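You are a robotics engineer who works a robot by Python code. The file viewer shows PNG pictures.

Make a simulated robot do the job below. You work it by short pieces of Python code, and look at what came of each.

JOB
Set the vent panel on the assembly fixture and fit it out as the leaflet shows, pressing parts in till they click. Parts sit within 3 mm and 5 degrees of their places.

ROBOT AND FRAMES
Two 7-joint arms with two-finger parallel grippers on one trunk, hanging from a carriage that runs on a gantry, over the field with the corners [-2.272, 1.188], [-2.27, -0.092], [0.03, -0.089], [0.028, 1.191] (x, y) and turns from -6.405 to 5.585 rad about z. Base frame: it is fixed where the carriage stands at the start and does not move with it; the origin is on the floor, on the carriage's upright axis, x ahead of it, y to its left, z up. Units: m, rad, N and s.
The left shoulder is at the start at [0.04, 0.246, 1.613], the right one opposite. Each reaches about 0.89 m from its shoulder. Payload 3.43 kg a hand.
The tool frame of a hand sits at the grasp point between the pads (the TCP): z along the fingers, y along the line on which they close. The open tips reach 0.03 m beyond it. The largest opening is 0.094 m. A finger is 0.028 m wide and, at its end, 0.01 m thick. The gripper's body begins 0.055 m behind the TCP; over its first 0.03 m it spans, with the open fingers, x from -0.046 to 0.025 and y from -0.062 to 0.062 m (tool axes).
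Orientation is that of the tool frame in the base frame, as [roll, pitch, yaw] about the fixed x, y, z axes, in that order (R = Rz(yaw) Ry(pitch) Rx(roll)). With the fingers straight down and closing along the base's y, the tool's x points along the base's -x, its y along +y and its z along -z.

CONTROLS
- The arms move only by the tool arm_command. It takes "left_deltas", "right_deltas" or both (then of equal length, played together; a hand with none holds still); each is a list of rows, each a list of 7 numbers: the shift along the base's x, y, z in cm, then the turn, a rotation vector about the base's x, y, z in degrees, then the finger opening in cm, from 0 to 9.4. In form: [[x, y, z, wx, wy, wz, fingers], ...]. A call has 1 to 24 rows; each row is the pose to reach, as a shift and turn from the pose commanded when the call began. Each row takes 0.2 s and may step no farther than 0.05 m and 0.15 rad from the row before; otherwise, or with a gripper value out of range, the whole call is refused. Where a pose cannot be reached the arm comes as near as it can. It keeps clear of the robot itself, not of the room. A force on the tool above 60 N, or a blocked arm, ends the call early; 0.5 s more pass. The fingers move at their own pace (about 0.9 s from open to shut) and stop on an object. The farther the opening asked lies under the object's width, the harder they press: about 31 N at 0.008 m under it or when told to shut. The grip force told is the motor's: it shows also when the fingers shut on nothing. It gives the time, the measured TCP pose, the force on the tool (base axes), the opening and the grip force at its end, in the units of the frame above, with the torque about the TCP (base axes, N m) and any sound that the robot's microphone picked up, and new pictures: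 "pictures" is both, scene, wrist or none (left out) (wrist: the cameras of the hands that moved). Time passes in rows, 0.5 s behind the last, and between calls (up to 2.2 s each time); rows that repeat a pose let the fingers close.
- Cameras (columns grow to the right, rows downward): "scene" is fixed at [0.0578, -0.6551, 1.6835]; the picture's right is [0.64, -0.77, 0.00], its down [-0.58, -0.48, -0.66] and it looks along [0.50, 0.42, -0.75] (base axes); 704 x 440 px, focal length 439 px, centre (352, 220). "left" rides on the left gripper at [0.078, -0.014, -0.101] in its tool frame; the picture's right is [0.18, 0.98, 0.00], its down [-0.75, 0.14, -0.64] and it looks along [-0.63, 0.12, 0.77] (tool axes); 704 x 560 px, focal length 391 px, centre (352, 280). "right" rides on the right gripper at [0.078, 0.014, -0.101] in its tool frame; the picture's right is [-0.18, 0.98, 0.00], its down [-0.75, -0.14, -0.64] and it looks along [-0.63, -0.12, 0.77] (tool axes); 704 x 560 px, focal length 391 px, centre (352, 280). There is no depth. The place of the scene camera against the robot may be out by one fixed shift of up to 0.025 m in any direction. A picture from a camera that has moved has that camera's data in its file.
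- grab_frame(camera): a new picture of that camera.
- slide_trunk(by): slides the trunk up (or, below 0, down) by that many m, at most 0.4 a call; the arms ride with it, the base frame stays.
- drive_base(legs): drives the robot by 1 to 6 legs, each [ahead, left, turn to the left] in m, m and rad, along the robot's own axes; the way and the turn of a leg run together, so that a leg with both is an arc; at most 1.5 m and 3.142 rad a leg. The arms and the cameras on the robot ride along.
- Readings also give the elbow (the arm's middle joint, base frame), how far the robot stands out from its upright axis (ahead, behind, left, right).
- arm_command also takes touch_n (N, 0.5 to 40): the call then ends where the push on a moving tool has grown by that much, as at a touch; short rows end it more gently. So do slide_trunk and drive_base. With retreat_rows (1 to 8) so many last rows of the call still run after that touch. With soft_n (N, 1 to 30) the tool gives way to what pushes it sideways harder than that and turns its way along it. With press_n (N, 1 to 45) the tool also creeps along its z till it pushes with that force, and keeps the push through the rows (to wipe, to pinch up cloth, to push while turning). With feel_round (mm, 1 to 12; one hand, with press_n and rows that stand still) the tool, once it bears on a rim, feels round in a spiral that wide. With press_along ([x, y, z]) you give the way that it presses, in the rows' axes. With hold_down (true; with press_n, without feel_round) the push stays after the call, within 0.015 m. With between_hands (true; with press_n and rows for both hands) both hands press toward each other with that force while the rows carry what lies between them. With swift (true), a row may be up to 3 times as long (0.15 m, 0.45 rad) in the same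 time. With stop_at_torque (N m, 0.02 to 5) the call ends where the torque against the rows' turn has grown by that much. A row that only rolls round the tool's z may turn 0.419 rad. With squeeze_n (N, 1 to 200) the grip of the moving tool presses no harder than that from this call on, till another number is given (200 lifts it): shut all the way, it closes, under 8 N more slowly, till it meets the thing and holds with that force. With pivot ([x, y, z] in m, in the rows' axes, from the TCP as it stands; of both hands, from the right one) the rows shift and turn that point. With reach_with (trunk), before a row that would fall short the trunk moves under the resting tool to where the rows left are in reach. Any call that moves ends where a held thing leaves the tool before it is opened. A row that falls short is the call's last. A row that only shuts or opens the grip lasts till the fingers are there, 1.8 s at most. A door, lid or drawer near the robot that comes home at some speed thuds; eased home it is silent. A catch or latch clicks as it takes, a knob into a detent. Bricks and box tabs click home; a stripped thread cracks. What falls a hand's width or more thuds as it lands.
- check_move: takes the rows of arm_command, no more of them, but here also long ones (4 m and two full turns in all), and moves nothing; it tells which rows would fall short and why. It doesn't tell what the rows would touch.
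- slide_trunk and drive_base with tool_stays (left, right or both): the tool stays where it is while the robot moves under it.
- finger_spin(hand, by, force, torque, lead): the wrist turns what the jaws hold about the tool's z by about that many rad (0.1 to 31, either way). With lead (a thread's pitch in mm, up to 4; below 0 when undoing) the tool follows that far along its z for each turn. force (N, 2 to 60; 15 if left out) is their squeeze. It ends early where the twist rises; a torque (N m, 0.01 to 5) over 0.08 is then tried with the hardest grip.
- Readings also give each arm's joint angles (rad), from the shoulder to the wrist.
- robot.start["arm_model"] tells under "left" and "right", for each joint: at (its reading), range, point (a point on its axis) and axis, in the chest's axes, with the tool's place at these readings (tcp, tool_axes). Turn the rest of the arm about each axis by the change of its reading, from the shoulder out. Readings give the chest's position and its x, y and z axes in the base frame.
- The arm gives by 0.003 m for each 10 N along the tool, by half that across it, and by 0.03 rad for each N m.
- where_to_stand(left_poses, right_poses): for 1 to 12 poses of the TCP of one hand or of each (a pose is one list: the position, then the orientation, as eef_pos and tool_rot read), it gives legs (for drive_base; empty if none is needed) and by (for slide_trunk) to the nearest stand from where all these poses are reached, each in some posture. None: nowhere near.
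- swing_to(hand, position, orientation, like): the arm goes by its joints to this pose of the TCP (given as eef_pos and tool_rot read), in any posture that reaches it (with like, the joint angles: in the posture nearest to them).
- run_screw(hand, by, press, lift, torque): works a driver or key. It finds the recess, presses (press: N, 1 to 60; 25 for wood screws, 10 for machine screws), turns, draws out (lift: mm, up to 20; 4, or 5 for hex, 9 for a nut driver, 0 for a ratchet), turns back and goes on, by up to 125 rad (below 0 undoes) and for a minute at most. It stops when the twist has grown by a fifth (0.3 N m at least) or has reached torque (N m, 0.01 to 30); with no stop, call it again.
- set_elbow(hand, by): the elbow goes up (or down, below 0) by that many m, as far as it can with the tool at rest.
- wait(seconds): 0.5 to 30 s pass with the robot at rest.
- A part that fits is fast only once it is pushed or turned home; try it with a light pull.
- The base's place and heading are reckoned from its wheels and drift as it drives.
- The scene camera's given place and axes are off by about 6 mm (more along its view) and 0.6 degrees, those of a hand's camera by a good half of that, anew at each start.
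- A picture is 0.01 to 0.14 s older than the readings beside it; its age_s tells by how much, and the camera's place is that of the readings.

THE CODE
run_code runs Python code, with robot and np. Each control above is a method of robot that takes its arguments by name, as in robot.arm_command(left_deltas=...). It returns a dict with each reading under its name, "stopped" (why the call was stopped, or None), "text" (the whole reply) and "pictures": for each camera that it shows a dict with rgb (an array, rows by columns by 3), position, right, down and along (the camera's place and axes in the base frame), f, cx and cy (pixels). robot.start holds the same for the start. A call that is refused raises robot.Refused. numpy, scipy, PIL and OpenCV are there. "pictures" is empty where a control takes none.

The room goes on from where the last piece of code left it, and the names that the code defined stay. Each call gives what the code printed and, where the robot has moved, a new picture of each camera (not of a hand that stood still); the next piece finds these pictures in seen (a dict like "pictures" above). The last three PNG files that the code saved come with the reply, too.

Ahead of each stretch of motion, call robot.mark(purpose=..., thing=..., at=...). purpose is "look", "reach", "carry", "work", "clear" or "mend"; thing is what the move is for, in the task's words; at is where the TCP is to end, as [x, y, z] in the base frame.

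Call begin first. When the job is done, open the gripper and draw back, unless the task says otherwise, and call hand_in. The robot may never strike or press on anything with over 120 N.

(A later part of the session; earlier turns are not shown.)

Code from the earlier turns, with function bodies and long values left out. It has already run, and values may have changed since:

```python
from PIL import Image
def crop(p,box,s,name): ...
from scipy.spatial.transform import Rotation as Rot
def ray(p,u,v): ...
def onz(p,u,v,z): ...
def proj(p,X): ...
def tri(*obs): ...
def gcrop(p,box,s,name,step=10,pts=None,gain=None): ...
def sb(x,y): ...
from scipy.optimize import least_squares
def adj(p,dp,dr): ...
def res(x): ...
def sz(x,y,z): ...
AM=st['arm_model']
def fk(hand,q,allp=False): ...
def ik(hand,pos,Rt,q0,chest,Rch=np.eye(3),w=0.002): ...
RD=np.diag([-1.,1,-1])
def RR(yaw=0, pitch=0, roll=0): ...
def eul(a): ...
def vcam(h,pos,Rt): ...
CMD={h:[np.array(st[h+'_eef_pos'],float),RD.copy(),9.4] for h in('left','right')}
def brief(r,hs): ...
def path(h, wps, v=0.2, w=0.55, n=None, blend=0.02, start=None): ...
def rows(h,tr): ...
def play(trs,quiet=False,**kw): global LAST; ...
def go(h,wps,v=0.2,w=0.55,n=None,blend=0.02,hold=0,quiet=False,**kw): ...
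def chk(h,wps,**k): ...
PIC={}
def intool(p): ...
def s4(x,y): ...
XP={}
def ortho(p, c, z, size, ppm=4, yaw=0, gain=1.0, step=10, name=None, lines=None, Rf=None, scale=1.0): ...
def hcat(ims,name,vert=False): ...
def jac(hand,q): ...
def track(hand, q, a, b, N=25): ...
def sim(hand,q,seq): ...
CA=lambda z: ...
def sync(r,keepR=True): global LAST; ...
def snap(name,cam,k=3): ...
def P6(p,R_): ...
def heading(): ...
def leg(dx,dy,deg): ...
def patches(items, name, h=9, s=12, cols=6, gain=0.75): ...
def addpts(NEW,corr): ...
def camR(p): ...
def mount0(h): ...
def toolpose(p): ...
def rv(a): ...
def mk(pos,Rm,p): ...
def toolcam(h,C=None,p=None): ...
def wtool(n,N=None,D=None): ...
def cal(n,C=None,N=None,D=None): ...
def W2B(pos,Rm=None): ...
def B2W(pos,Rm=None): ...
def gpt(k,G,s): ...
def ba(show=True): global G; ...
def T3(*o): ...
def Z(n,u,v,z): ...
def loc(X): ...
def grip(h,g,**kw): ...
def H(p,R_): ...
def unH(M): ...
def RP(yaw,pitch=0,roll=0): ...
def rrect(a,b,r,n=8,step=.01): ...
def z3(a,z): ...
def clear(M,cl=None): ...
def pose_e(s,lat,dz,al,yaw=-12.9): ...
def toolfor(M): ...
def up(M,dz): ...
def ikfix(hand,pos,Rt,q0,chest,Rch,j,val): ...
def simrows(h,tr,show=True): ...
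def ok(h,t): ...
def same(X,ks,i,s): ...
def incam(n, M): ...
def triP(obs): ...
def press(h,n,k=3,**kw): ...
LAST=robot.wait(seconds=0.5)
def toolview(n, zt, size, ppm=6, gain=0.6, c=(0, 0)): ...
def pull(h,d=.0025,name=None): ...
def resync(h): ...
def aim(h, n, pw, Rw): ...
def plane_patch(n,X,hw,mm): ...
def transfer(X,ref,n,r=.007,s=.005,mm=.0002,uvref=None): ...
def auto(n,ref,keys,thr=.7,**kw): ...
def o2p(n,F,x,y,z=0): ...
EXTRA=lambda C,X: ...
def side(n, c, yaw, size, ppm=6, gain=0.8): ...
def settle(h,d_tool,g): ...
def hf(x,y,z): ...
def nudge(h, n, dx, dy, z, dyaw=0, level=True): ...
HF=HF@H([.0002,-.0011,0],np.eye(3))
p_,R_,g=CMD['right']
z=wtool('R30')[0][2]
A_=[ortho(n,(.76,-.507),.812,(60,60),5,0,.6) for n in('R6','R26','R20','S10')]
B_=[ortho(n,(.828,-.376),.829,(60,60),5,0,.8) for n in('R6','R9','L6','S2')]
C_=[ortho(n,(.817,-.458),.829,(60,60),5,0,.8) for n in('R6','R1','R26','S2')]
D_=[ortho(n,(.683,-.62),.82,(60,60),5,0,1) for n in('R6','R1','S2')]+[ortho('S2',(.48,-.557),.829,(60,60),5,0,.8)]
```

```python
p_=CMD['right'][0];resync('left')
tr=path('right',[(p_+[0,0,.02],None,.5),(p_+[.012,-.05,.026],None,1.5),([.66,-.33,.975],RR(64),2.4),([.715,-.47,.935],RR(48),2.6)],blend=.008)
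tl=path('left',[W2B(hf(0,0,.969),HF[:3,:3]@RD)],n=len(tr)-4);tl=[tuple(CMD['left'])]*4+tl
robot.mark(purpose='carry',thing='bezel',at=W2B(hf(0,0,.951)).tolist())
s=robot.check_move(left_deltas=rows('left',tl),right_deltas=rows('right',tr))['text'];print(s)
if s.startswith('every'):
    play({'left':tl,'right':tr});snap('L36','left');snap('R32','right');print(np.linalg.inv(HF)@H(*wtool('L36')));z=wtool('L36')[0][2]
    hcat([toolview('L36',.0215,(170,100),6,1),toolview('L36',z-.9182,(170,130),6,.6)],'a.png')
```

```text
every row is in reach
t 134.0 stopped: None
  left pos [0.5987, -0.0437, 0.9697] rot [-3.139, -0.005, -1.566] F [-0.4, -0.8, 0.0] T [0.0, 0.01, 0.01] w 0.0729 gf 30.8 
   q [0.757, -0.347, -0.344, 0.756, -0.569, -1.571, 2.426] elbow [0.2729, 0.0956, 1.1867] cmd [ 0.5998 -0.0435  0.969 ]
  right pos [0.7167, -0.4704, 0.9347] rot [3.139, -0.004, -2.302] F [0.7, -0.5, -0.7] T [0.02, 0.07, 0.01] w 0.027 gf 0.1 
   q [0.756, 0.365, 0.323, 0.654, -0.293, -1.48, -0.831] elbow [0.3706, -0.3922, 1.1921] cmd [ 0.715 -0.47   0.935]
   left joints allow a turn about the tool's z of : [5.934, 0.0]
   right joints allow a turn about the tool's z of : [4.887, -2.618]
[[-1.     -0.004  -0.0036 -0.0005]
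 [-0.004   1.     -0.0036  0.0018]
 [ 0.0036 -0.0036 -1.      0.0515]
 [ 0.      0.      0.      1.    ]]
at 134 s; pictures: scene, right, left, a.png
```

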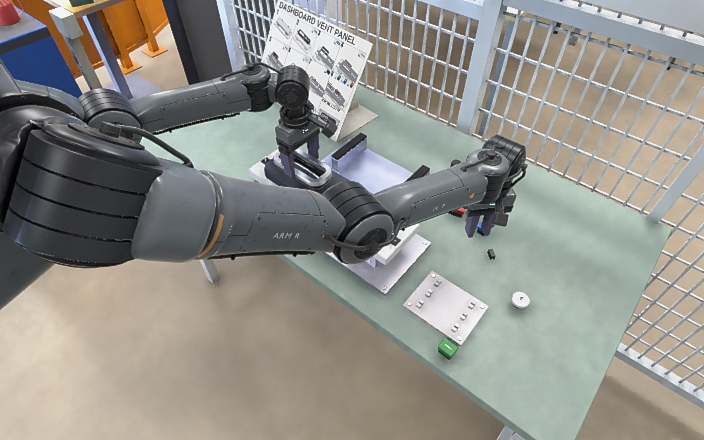

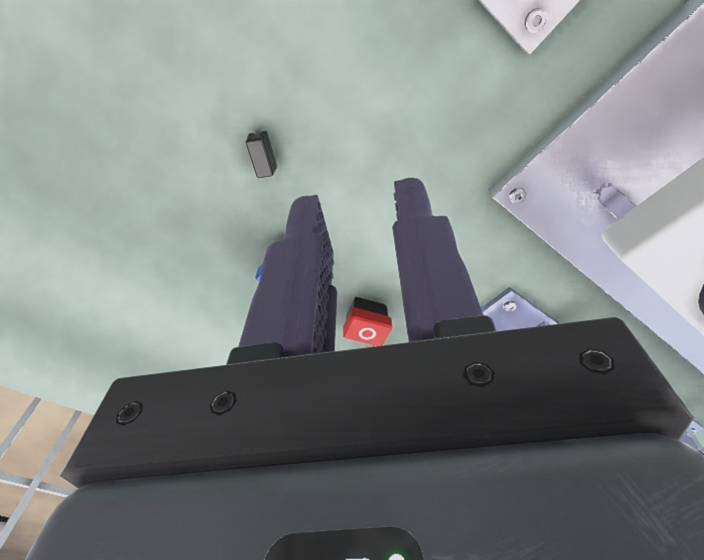

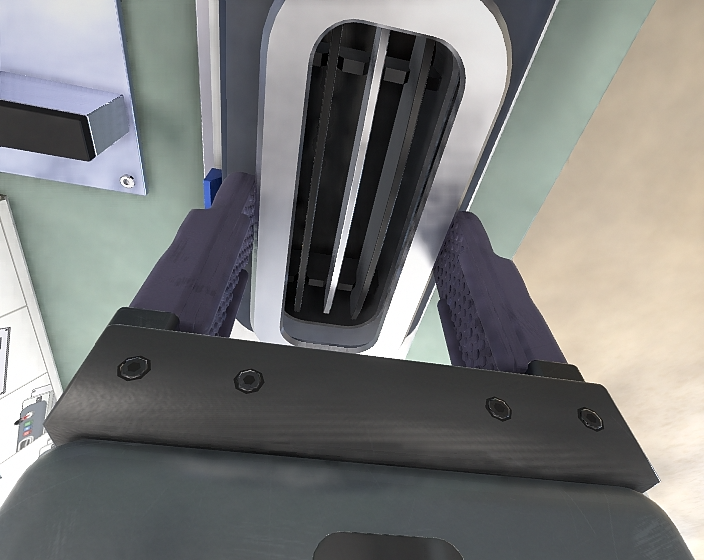

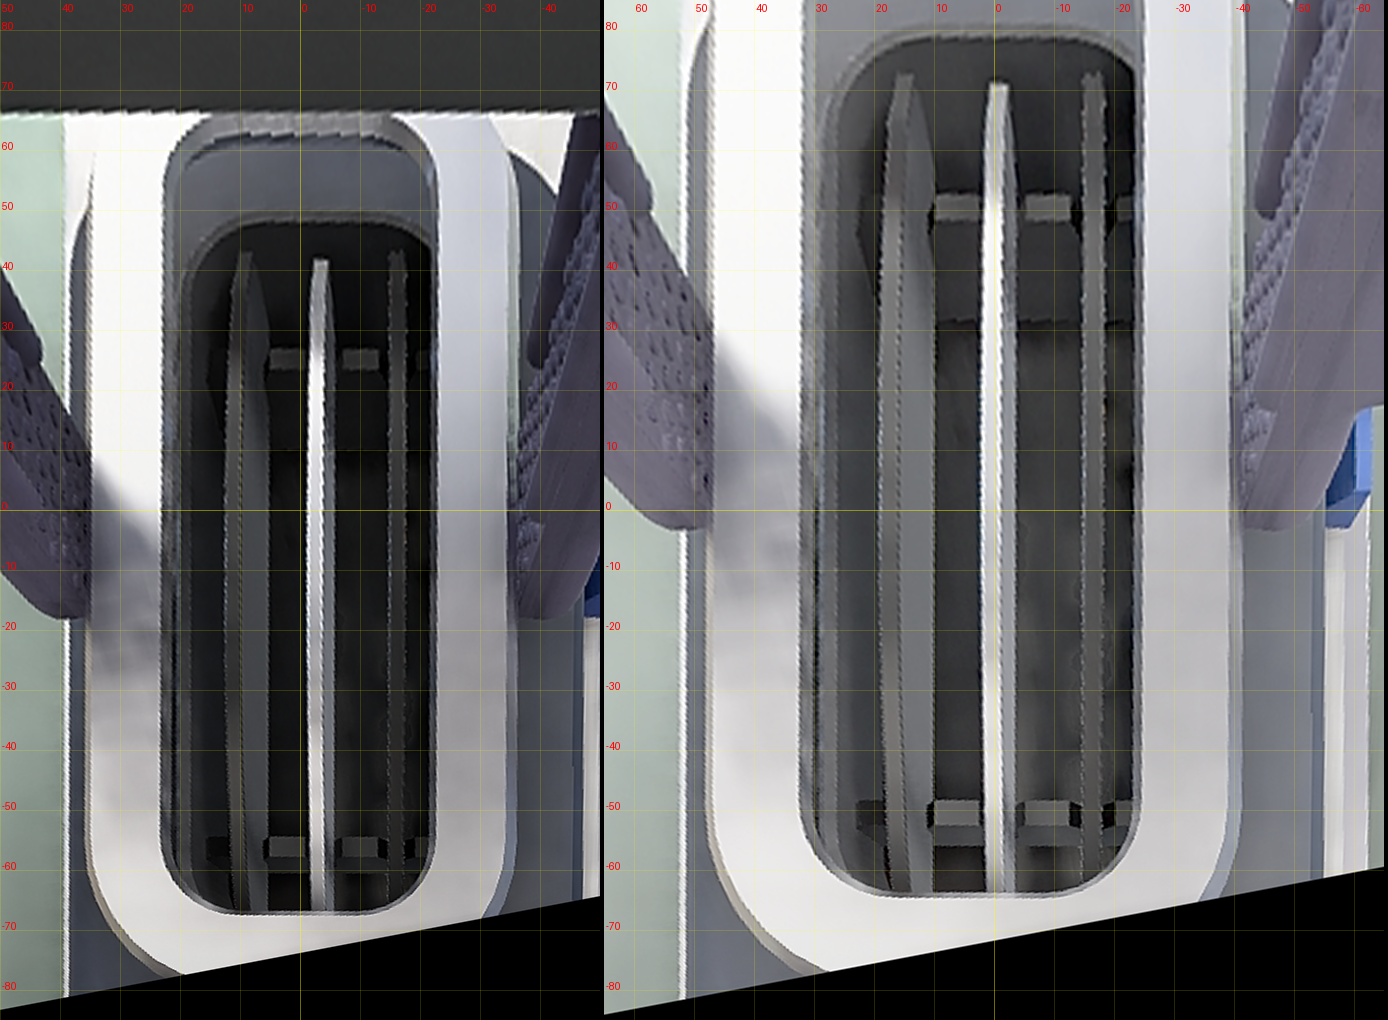

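```python
T=nudge('left','L36',0,-1.6,.963,dyaw=.1)
robot.mark(purpose='work',thing='bezel',at=W2B(hf(0,0,.950)).tolist())
r=go('left',[T],v=.025);snap('L37','left');print(np.linalg.inv(HF)@H(*wtool('L37')));z=wtool('L37')[0][2]
toolview('L37',z-.9182,(150,70),9,.6).save('a.png')
```

```text
t 135.1 stopped: None
  left pos [0.6012, -0.0447, 0.962] rot [3.139, 0.004, -1.568] F [0.9, 0.1, -0.6] T [-0.03, -0.03, 0.03] w 0.0729 gf 30.9 
   q [0.782, -0.351, -0.36, 0.698, -0.543, -1.539, 2.412] elbow [0.2797, 0.0974, 1.1949] cmd [ 0.6014 -0.0435  0.9623]
   left joints allow a turn about the tool's z of : [5.934, 0.0]
[[-1.     -0.0025  0.0054 -0.0009]
 [-0.0024  1.      0.0017 -0.0005]
 [-0.0055  0.0017 -1.      0.0441]
 [ 0.      0.      0.      1.    ]]
at 135 s; pictures: scene, left, a.png
```

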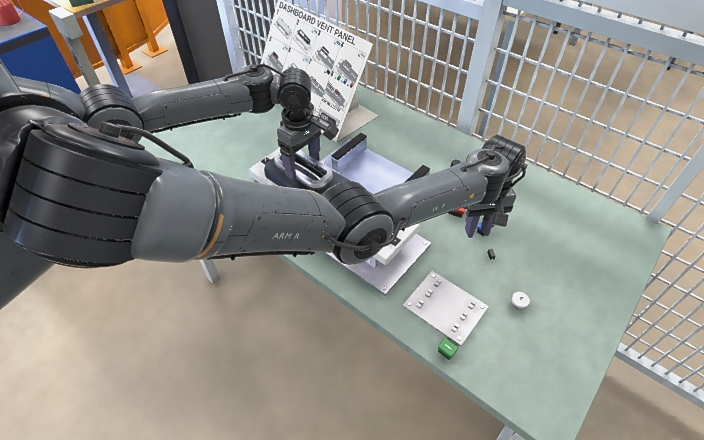

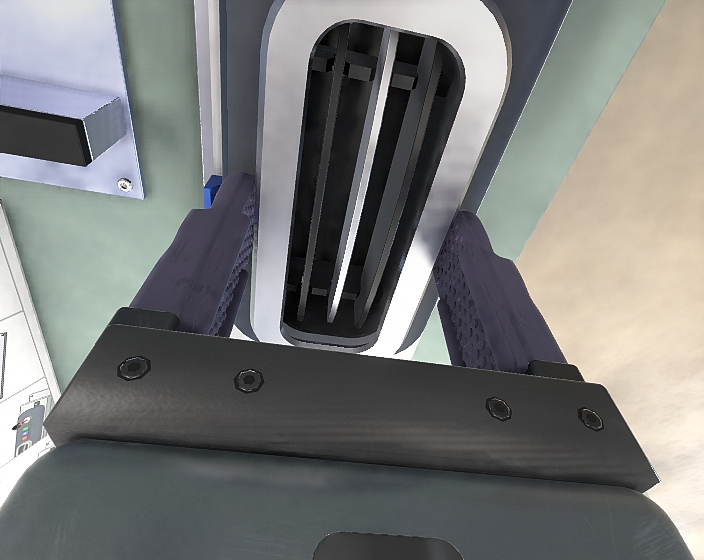

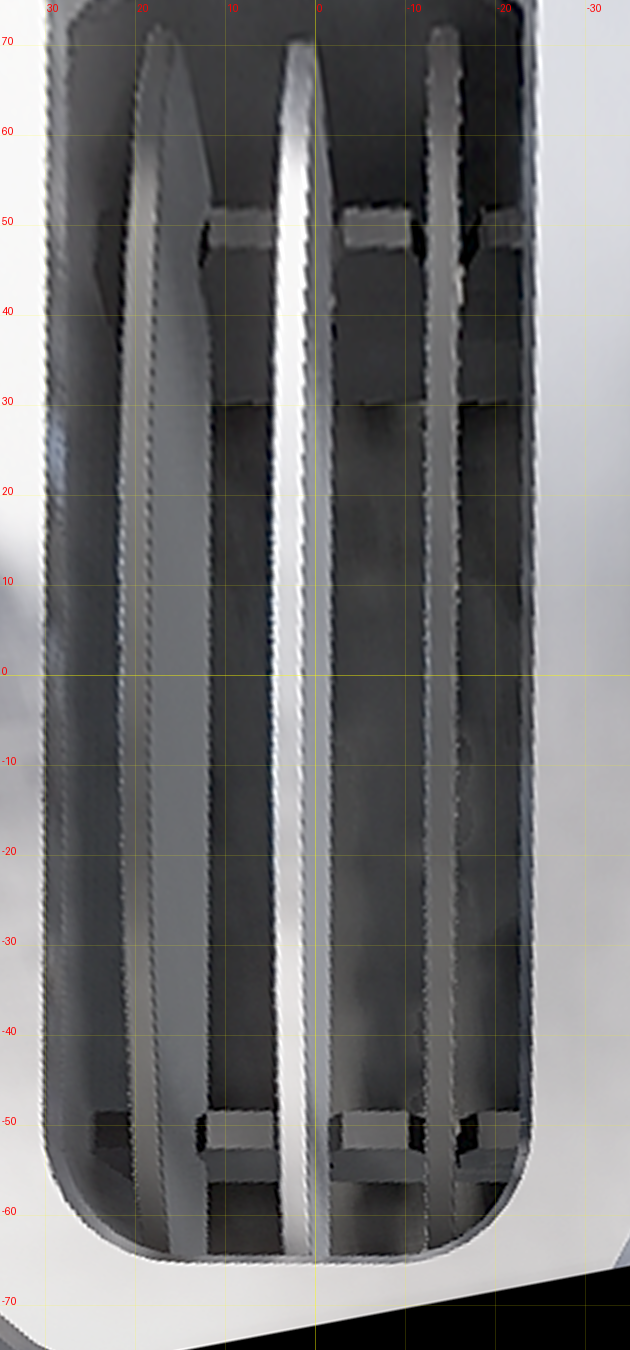

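```python
p_,R_,g=CMD['left'];R_=rv([-.003,0,0])@R_
r=go('left',[(p_+[-.0002,0,-.0125],R_)],v=.02,touch_n=6);snap('L38','left');print(np.linalg.inv(HF)@H(*wtool('L38')))
if r['left_eef_pos'][2]<.9555:
    r=press('left',26,4);snap('L39','left');print(np.linalg.inv(HF)@H(*wtool('L39')))
    hcat([toolview(n,.0215,(170,100),5,.8) for n in('L37','L38','L39')],'a.png')
```

```text
t 136.7 stopped: stopped in row 5 (left hand): the force on the tool changed by as much as was asked; the commanded pose now lies on the row's line, as far along as the tool got
  left pos [0.5996, -0.0423, 0.9517] rot [-3.14, -0.001, -1.564] F [-0.8, 0.9, -1.6] T [-0.05, -0.08, 0.04] w 0.0729 gf 31.2 
   q [0.782, -0.347, -0.374, 0.674, -0.524, -1.506, 2.402] elbow [0.2769, 0.0972, 1.1928] cmd [ 0.5996 -0.0423  0.9517]
   left joints allow a turn about the tool's z of : [5.76, 0.0]
   heard : snap
   stopped in row 5 (left hand) : the force on the tool changed by as much as was asked; the commanded pose now lies on the row's line, as far along as the tool got
[[-1.     -0.005   0.0008  0.0007]
 [-0.005   1.     -0.0011  0.0008]
 [-0.0008 -0.0011 -1.      0.0336]
 [ 0.      0.      0.      1.    ]]
t 137.7 stopped: None
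  left pos [0.5999, -0.0435, 0.9518] rot [3.134, 0.003, -1.57] F [-14.5, 4.0, 26.2] T [-0.06, 0.39, 0.02] w 0.0729 gf 30.9 
   q [0.796, -0.353, -0.374, 0.646, -0.511, -1.499, 2.389] elbow [0.2792, 0.0952, 1.1999] cmd [ 0.5999 -0.0435  0.9518]
   left_mean force : [-11.81, 3.39, 19.21]
   right_mean force : [0.0, 0.04, -0.16]
   left joints allow a turn about the tool's z of : [5.76, -0.175]
[[-1.     -0.0007  0.004  -0.0005]
 [-0.0006  1.      0.0075  0.0001]
 [-0.004   0.0075 -1.      0.0336]
 [ 0.      0.      0.      1.    ]]
at 138 s; pictures: scene, left, a.png
```

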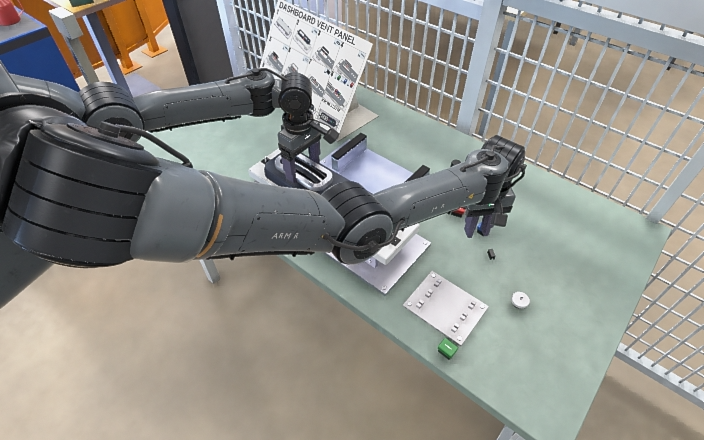

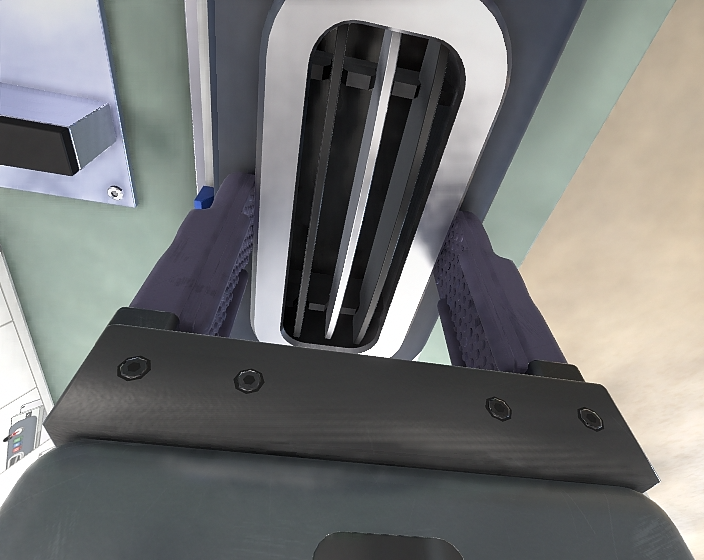

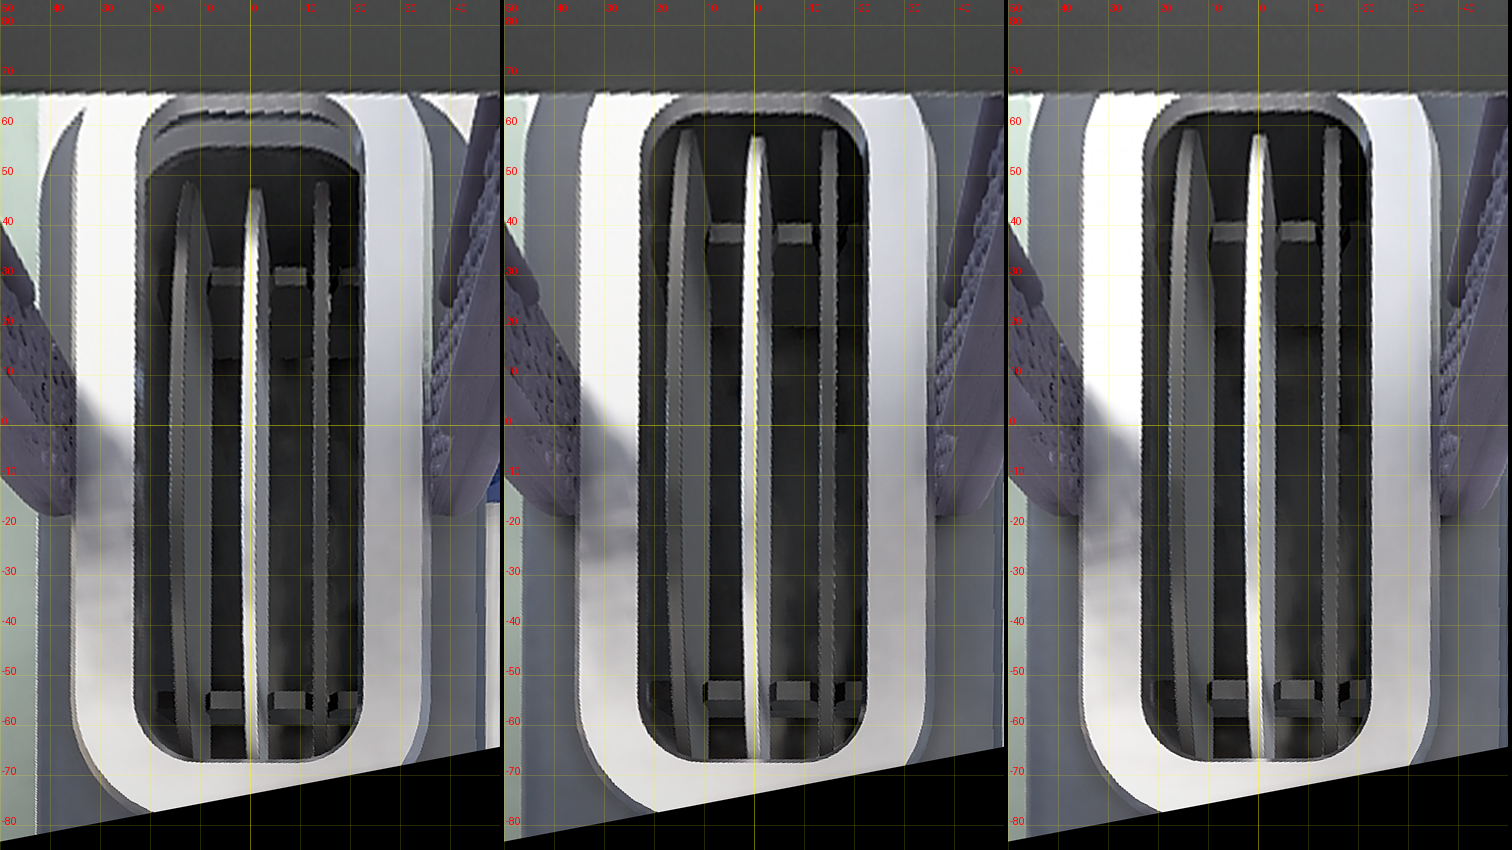

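```python
p_,R_,g=CMD['left']
r=play({'left':[(p_+[0,0,.009],R_,g),(p_+[0,0,.0165],R_,g),(p_+[0,0,.0165],R_,g)]});snap('L40','left')
hcat([toolview(n,.0215,(170,100),5,.8) for n in('L39','L40')],'a.png')
```

```text
t 138.6 stopped: None
  left pos [0.5994, -0.0427, 0.9559] rot [3.138, 0.011, -1.568] F [-0.3, -0.7, -2.6] T [0.21, 0.08, -0.04] w 0.0729 gf 30.8 
   q [0.784, -0.351, -0.375, 0.682, -0.515, -1.525, 2.395] elbow [0.2813, 0.0951, 1.1968] cmd [ 0.5999 -0.0435  0.9683]
   left joints allow a turn about the tool's z of : [5.76, 0.0]
at 139 s; pictures: scene, left, a.png
```

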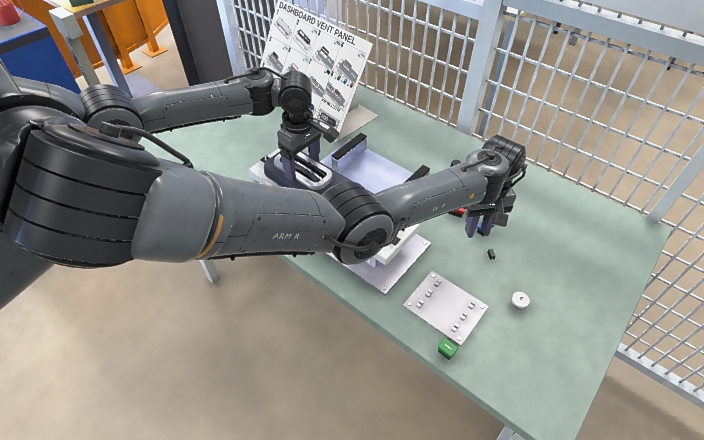

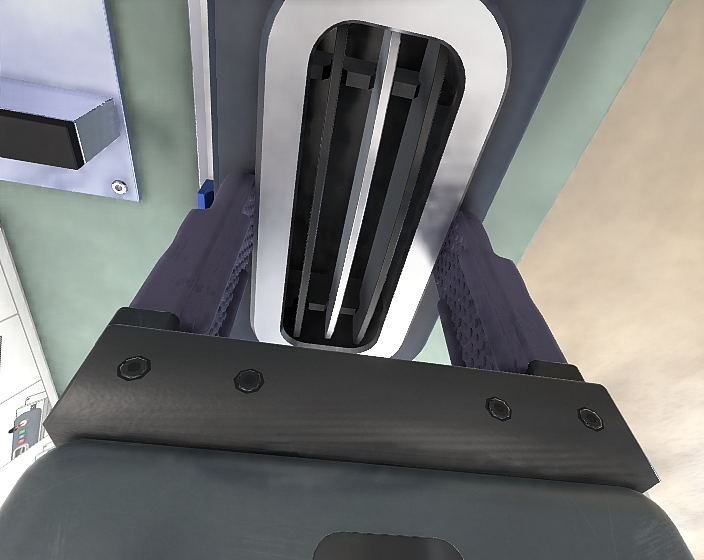

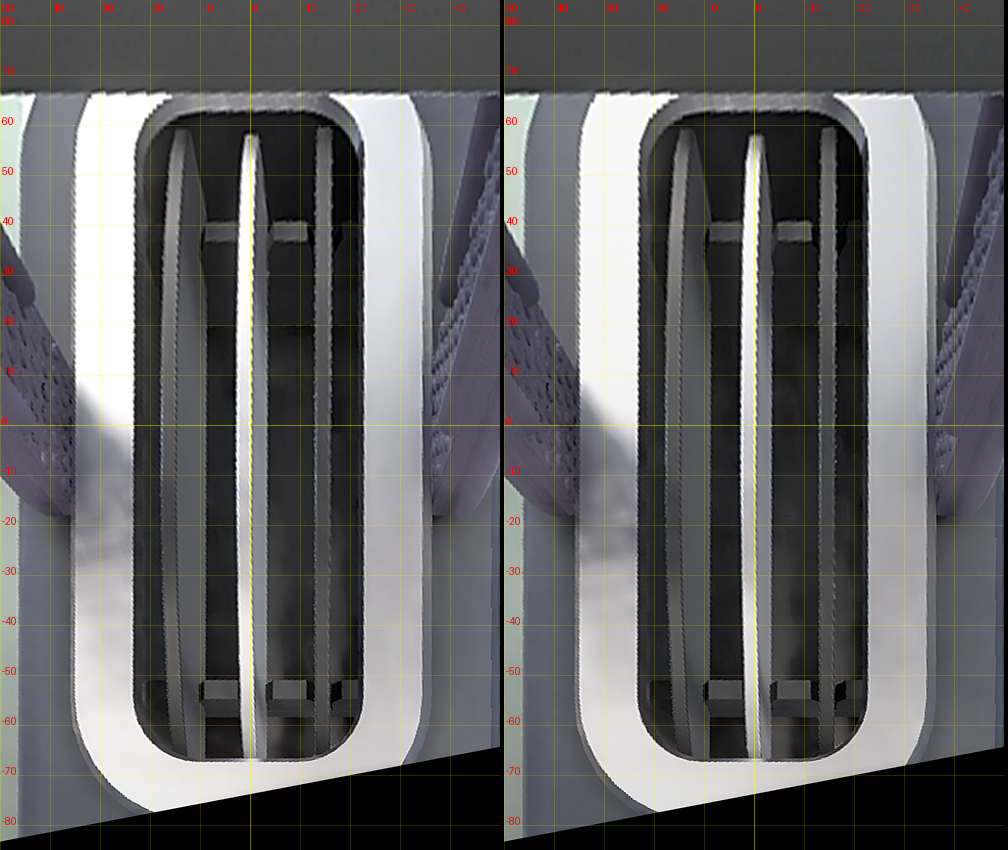

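```python
p_,R_,g=CMD['left']
r=play({'left':[(p_+[0,0,-.003],R_,g),(p_+[0,0,-.006],R_,g)]})
robot.mark(purpose='clear',thing='bezel',at=[.49,.05,.985])
p_=CMD['left'][0]
r=play({'left':[(p_,R_,8.8)]},quiet=True);resync('left');p_=CMD['left'][0]
r=go('left',[(p_+[0,0,.03],),],v=.1);snap('L41','left')
hcat([ortho(incam('L41',HF),(0,0),z,(200,130),4.5,0,.8) for z in(0,.012)],'a.png')
def feas(p,R_,th,z,xy=(.027,-.076)):
    rg=np.array(AM['right']['range']);lo=rg[:,0]+.03;hi=rg[:,1]-.03;lo[3]=.25;Rc_=rv([0,0,np.radians(th)])
    pl=Rc_.T@(np.array(p)-[*xy,z]);Rl=Rc_.T@R_
    def f(q):
        a,b=fk('right',q);return np.r_[a-pl,.2*Rot.from_matrix(b@Rl.T).as_rotvec(),.0005*q[4]]
    return np.linalg.norm(least_squares(f,[.2,.3,.8,1.3,0,-1.5,-.5],bounds=(lo,hi),max_nfev=40).fun[:6])<5e-4
far={'slider':([.762,-.511,.836],RR(48)),'red':([.828,-.376,.8485],RR(17)),'blue':([.817,-.458,.8485],RR(86)),'dial':([.684,-.624,.846],RR(60))}
near={'vent':([.6,-.045,.975],RR(90)),'btn':([.6,-.18,.975],RR(90)),'dialp':([.6,-.266,.975],RR(60))}
def bis(p,R_,th,lo,hi,up):
    for i in range(6):
        m=(lo+hi)/2
        if feas(p,R_,th,m)==up:lo=m
        else:hi=m
    return round(lo if up else hi,3)
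for th in(35,45,55):print(th,{k:bis(*v,th,1.2,1.45,True) for k,v in far.items()},{k:bis(*v,th,1.25,1.5,False) for k,v in near.items()})
```

```text
t 139.5 stopped: None
  left pos [0.6003, -0.0431, 0.9516] rot [3.134, 0.004, -1.569] F [-0.6, 0.1, -1.1] T [-0.06, 0.19, -0.03] w 0.0729 gf 31.0 
   q [0.787, -0.351, -0.372, 0.661, -0.508, -1.506, 2.384] elbow [0.2788, 0.095, 1.1958] cmd [ 0.5999 -0.0435  0.9623]
   left joints allow a turn about the tool's z of : [5.76, 0.0]
t 141.5 stopped: None
  left pos [0.6004, -0.0434, 0.9812] rot [3.136, 0.0, -1.569] F [-0.6, 0.5, -0.6] T [0.0, 0.01, 0.01] w 0.0879 gf 0.0 
   q [0.787, -0.358, -0.316, 0.737, -0.628, -1.593, 2.473] elbow [0.2828, 0.0899, 1.1977] cmd [ 0.6019 -0.0439  0.9821]
   left joints allow a turn about the tool's z of : [5.934, 0.0]
35 {'slider': 1.36, 'red': 1.329, 'blue': 1.309, 'dial': 1.387} {'vent': 1.375, 'btn': 1.387, 'dialp': 1.387}
45 {'slider': 1.38, 'red': 1.372, 'blue': 1.341, 'dial': 1.387} {'vent': 1.387, 'btn': 1.391, 'dialp': 1.391}
55 {'slider': 1.38, 'red': 1.391, 'blue': 1.352, 'dial': 1.372} {'vent': 1.391, 'btn': 1.391, 'dialp': 1.391}
at 141 s; pictures: scene, left, a.png
```

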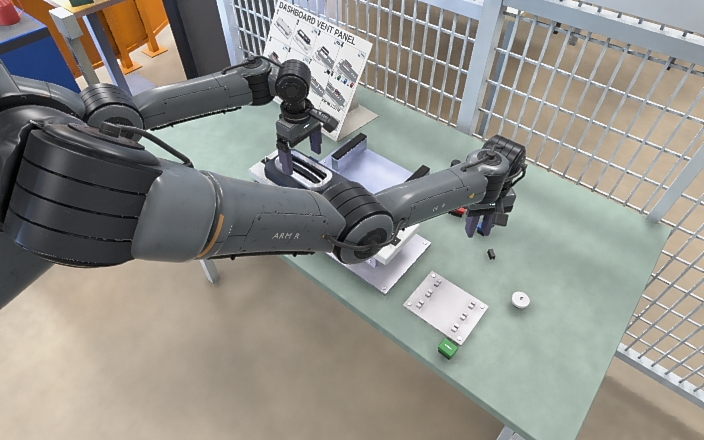

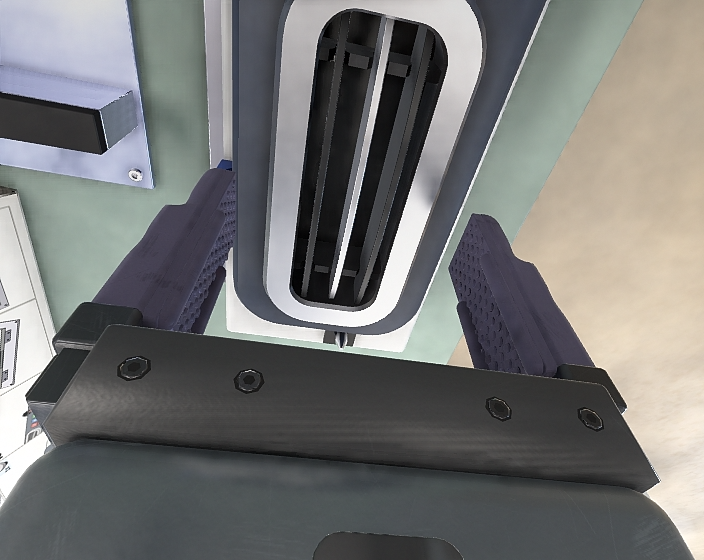

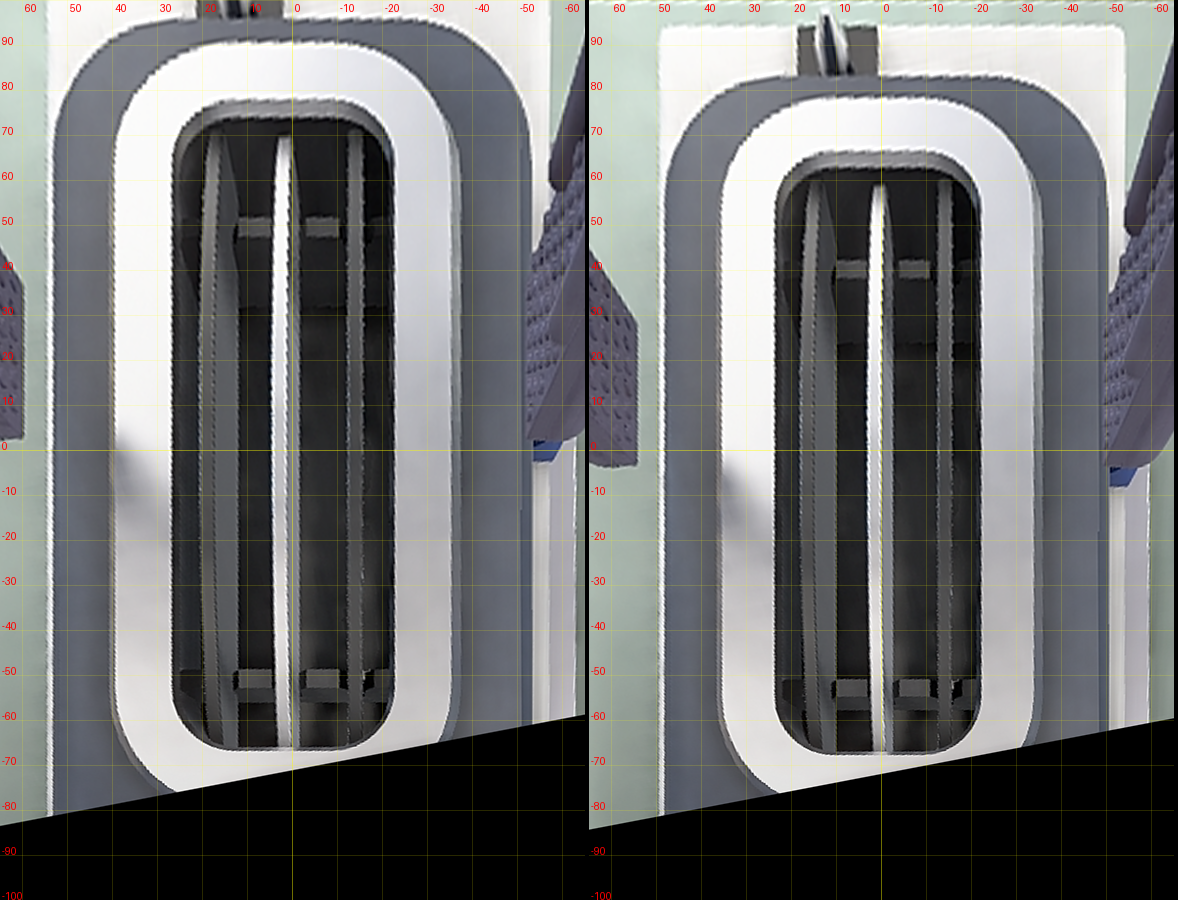

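```python
robot.mark(purpose='clear',thing='bezel',at=[.47,.08,.985])
t=path('left',[([.47,.08,.985],RR(75))])
if ok('left',t):
    play({'left':t})
    robot.mark(purpose='reach',thing='slider tab',at=[.762,-.511,.836])
    r=robot.drive_base(legs=[[0,0,float(np.radians(43))]],tool_stays='right');sync(r,False);STANCE=6
    snap('R33','right')
    NEW={'baseFR':[('R32',490,191.5),('R33',490,191.5)],'fb2':[('R32',517.5,195),('R33',517.5,195)],'sr2':[('R32',529.5,53.5),('R33',529.5,53.5)],'red':[('R32',367,334),('R33',367,334)],'rb3':[('R32',510,306.5),('R33',510,306.5)],'sb2':[('R32',536,20),('R33',536,20)]}
    NEW={k:[(n,*(proj(cal(n),XP[k]) if k in XP else proj(cal(n),onz(cal('R32'),u,v,.806)))) for n,u,v in o] for k,o in NEW.items()}
    patches([(k,*o) for k,v in NEW.items() for o in v],'a.png',gain=1.2)
```

```text
CHECK: left hand would fall short: row 3, 4, 5, 6, 7 (row 3: the arm would meet the robot's body; short by 0.011 m and 0.017 rad; another posture of the arm reaches the last pose; with reach_with the robot looks for a place from which the rows are in reach)
at 141 s; pictures: scene
```

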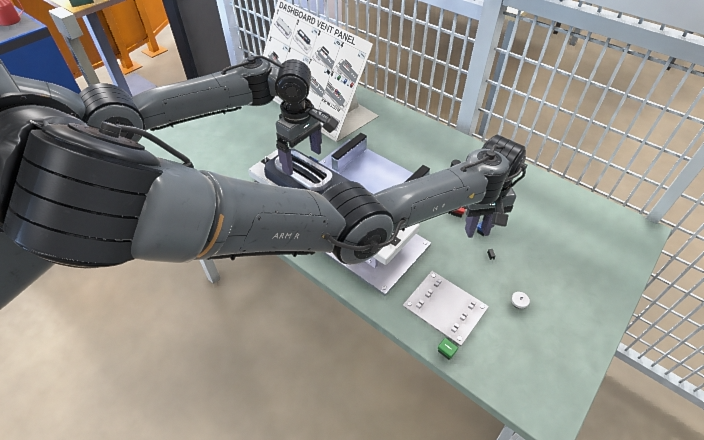

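```python
for tg,y in(([.50,.14,.985],90),([.52,.17,.985],100),([.54,.17,.985],110)):
    t=path('left',[(tg,RR(y))]);good=ok('left',t)
    if good:break
if good:
    robot.mark(purpose='clear',thing='bezel',at=tg)
    play({'left':t})
    robot.mark(purpose='reach',thing='slider tab',at=[.762,-.511,.836])
    r=robot.drive_base(legs=[[0,0,float(np.radians(43))]],tool_stays='right');sync(r,False);STANCE=6
    snap('R33','right')
    NEW={k:[(n,*(proj(cal(n),XP[k]) if k in XP else proj(cal(n),onz(cal('R32'),536,20,.806)))) for n in('R32','R33')] for k in('baseFR','fb2','sr2','red','rb3','sb2')}
    patches([(k,*o) for k,v in NEW.items() for o in v],'a.png',gain=1.2)
```

```text
CHECK: left hand would fall short: row 4, 5, 6, 7 (row 4: the arm would meet the robot's body; short by 0.038 m and 0.0 rad; another posture of the arm reaches the last pose; with reach_with the robot looks for a place from which the rows are in reach)
t 143.6 stopped: None
  left pos [0.5182, 0.1707, 0.9848] rot [3.14, -0.002, -1.396] F [-0.7, -0.3, -0.2] T [0.0, -0.02, 0.02] w 0.0879 gf 0.1 
   q [0.398, -0.223, 0.119, 1.457, -0.764, -1.936, 2.253] elbow [0.186, 0.1318, 1.1048] cmd [0.52  0.17  0.985]
   left joints allow a turn about the tool's z of : [0.175, -1.92]
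t 151.0 stopped: None
  left pos [0.2199, 0.439, 0.9839] rot [3.141, 0.0, -0.649] F [-0.5, 0.1, 0.0] T [-0.01, 0.0, 0.0] w 0.0879 gf 0.1 
   q [0.365, -0.157, -0.017, 1.501, -0.44, -1.904, 2.037] elbow [-0.0222, 0.1873, 1.094] cmd [0.2199 0.439  0.9839]
  right pos [0.7152, -0.4738, 0.9354] rot [3.136, -0.005, -2.303] F [-0.2, 0.0, 0.7] T [-0.01, -0.03, -0.01] w 0.027 gf 0.0 
   q [0.045, 0.499, 1.585, 1.185, -0.456, -1.703, -1.025] elbow [0.4092, -0.2877, 1.1145] cmd [ 0.7152 -0.4738  0.9354]
chest [0.0265, -0.0779, 1.397] [0.0239, -0.0767, 0.943]
at 151 s; pictures: scene, right, left, a.png
```

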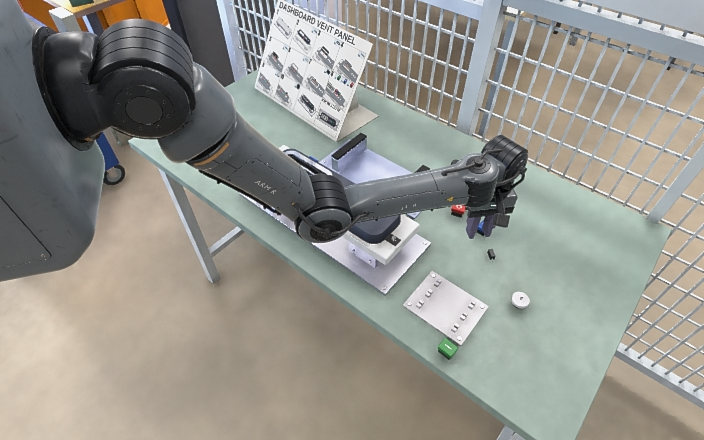

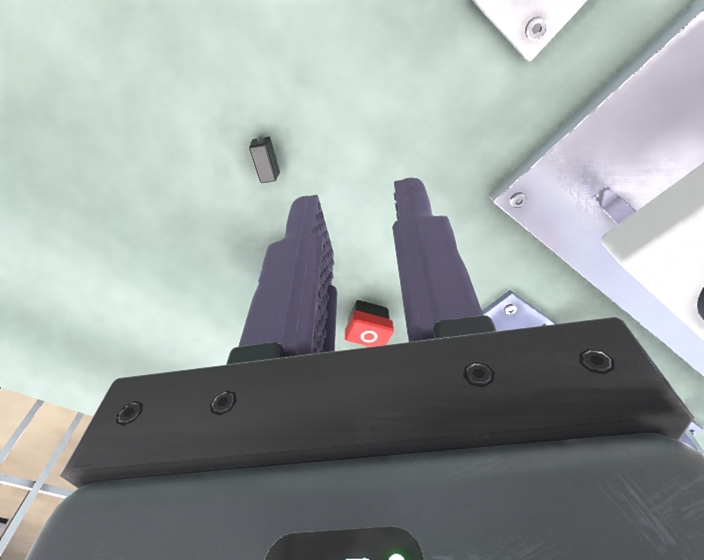

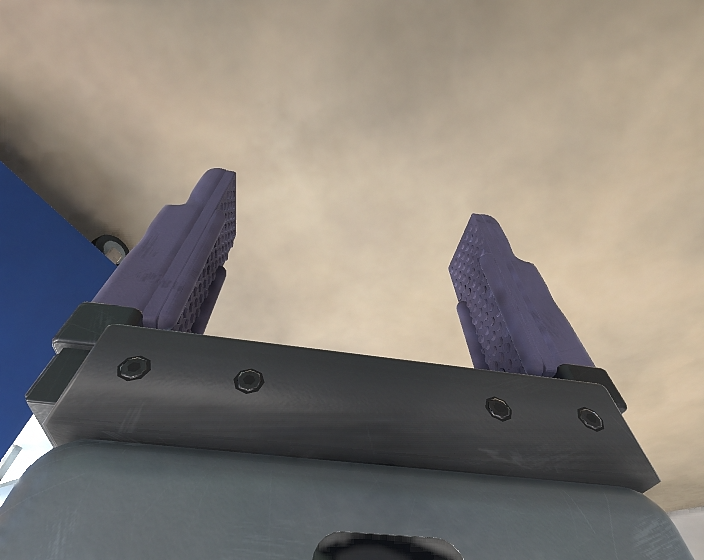

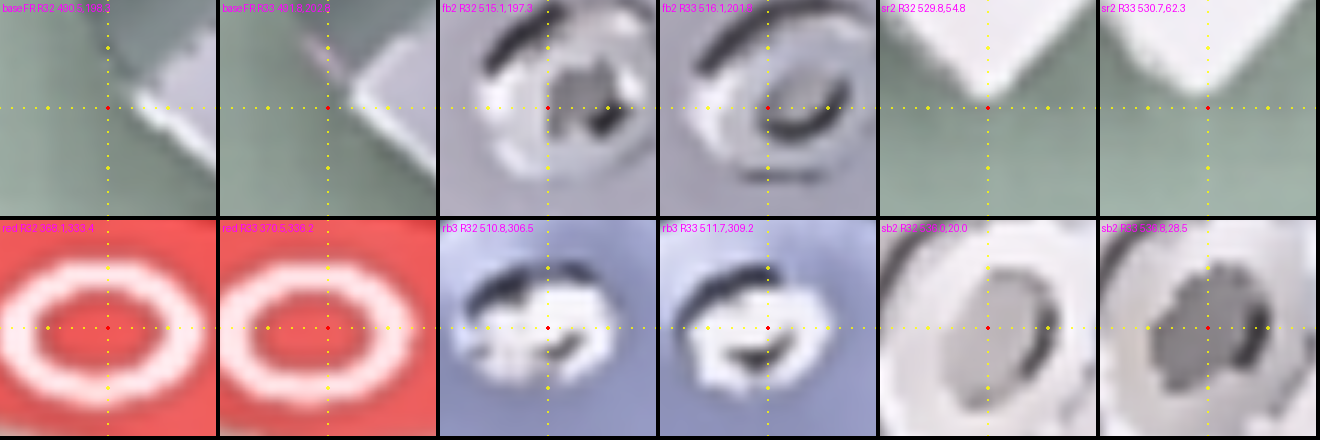

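```python
snap('R34','right');snap('S11','scene')
Image.fromarray(PIC['R34']['rgb']).save('a.png')
Image.fromarray(PIC['S11']['rgb']).resize((1408,880),Image.BICUBIC).save('b.png')
print([k for k in PIC])
```

```text
['L1', 'L2', 'L0', 'R0', 'S', 'S2', 'L3', 'L4', 'L5', 'L6', 'L7', 'L8', 'L9', 'L10', 'S3', 'S4', 'L11', 'L12', 'S5', 'R1', 'R2', 'L13', 'R3', 'L14', 'S6', 'R4', 'L15', 'R5', 'L16', 'L17', 'R6', 'L18', 'L19', 'S7', 'L20', 'S8', 'L21', 'L22', 'S9', 'L23', 'L24', 'L25', 'L26', 'L27', 'L28', 'L29', 'L30', 'L31', 'R7', 'L32', 'L33', 'L34', 'R8', 'L35', 'R9', 'R10', 'R11', 'R12', 'R13', 'R14', 'R15', 'R16', 'R17', 'R18', 'R19', 'R20', 'R21', 'R22', 'R23', 'R24', 'R25', 'R26', 'S10', 'R27', 'R28', 'R29', 'R30', 'R31', 'L36', 'R32', 'L37', 'L38', 'L39', 'L40', 'L41', 'R33', 'R34', 'S11']
at 151 s; pictures: a.png, b.png
```

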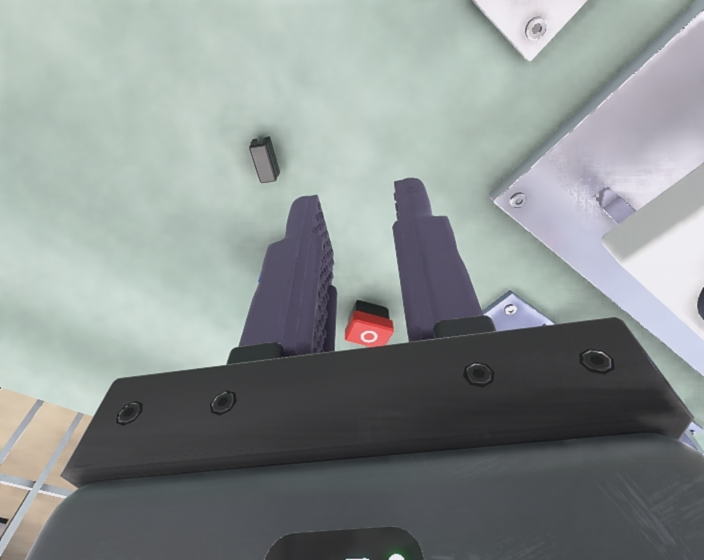

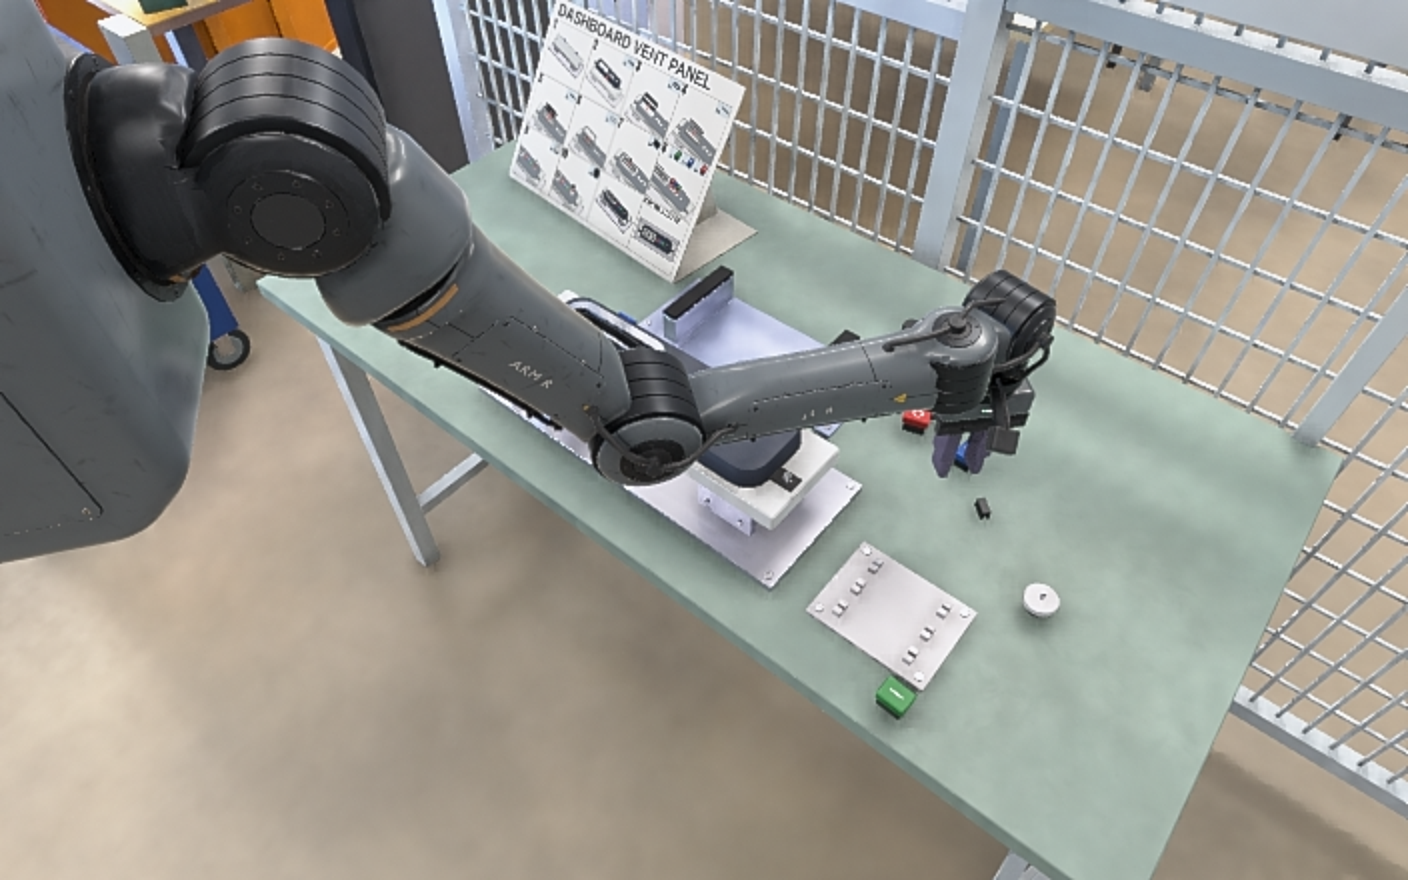

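```python
a=ortho('R34',(0.762,-0.511),0.814,(50,50),12,48,.6,5);b=ortho('R32',(0.762,-0.511),0.814,(50,50),12,48,.6,5)
hcat([a,b],'a.png')
ims=[Image.fromarray(PIC[k]['rgb']).resize((352,280)) for k in ['L1','L2','L3','L4','L5','L6','L7','L8','L9','L10','L11','L12']]
o=Image.new('RGB',(352*4,280*3))
for i,im in enumerate(ims):o.paste(im,(352*(i%4),280*(i//4)))
o.save('b.png')
print(LAST['right_joint angles'],LAST['chest position'],LAST['left_eef_pos'])
```

```text
[0.045, 0.499, 1.585, 1.185, -0.456, -1.703, -1.025] [0.0265, -0.0779, 1.397] [0.2199, 0.439, 0.9839]
at 151 s; pictures: a.png, b.png
```

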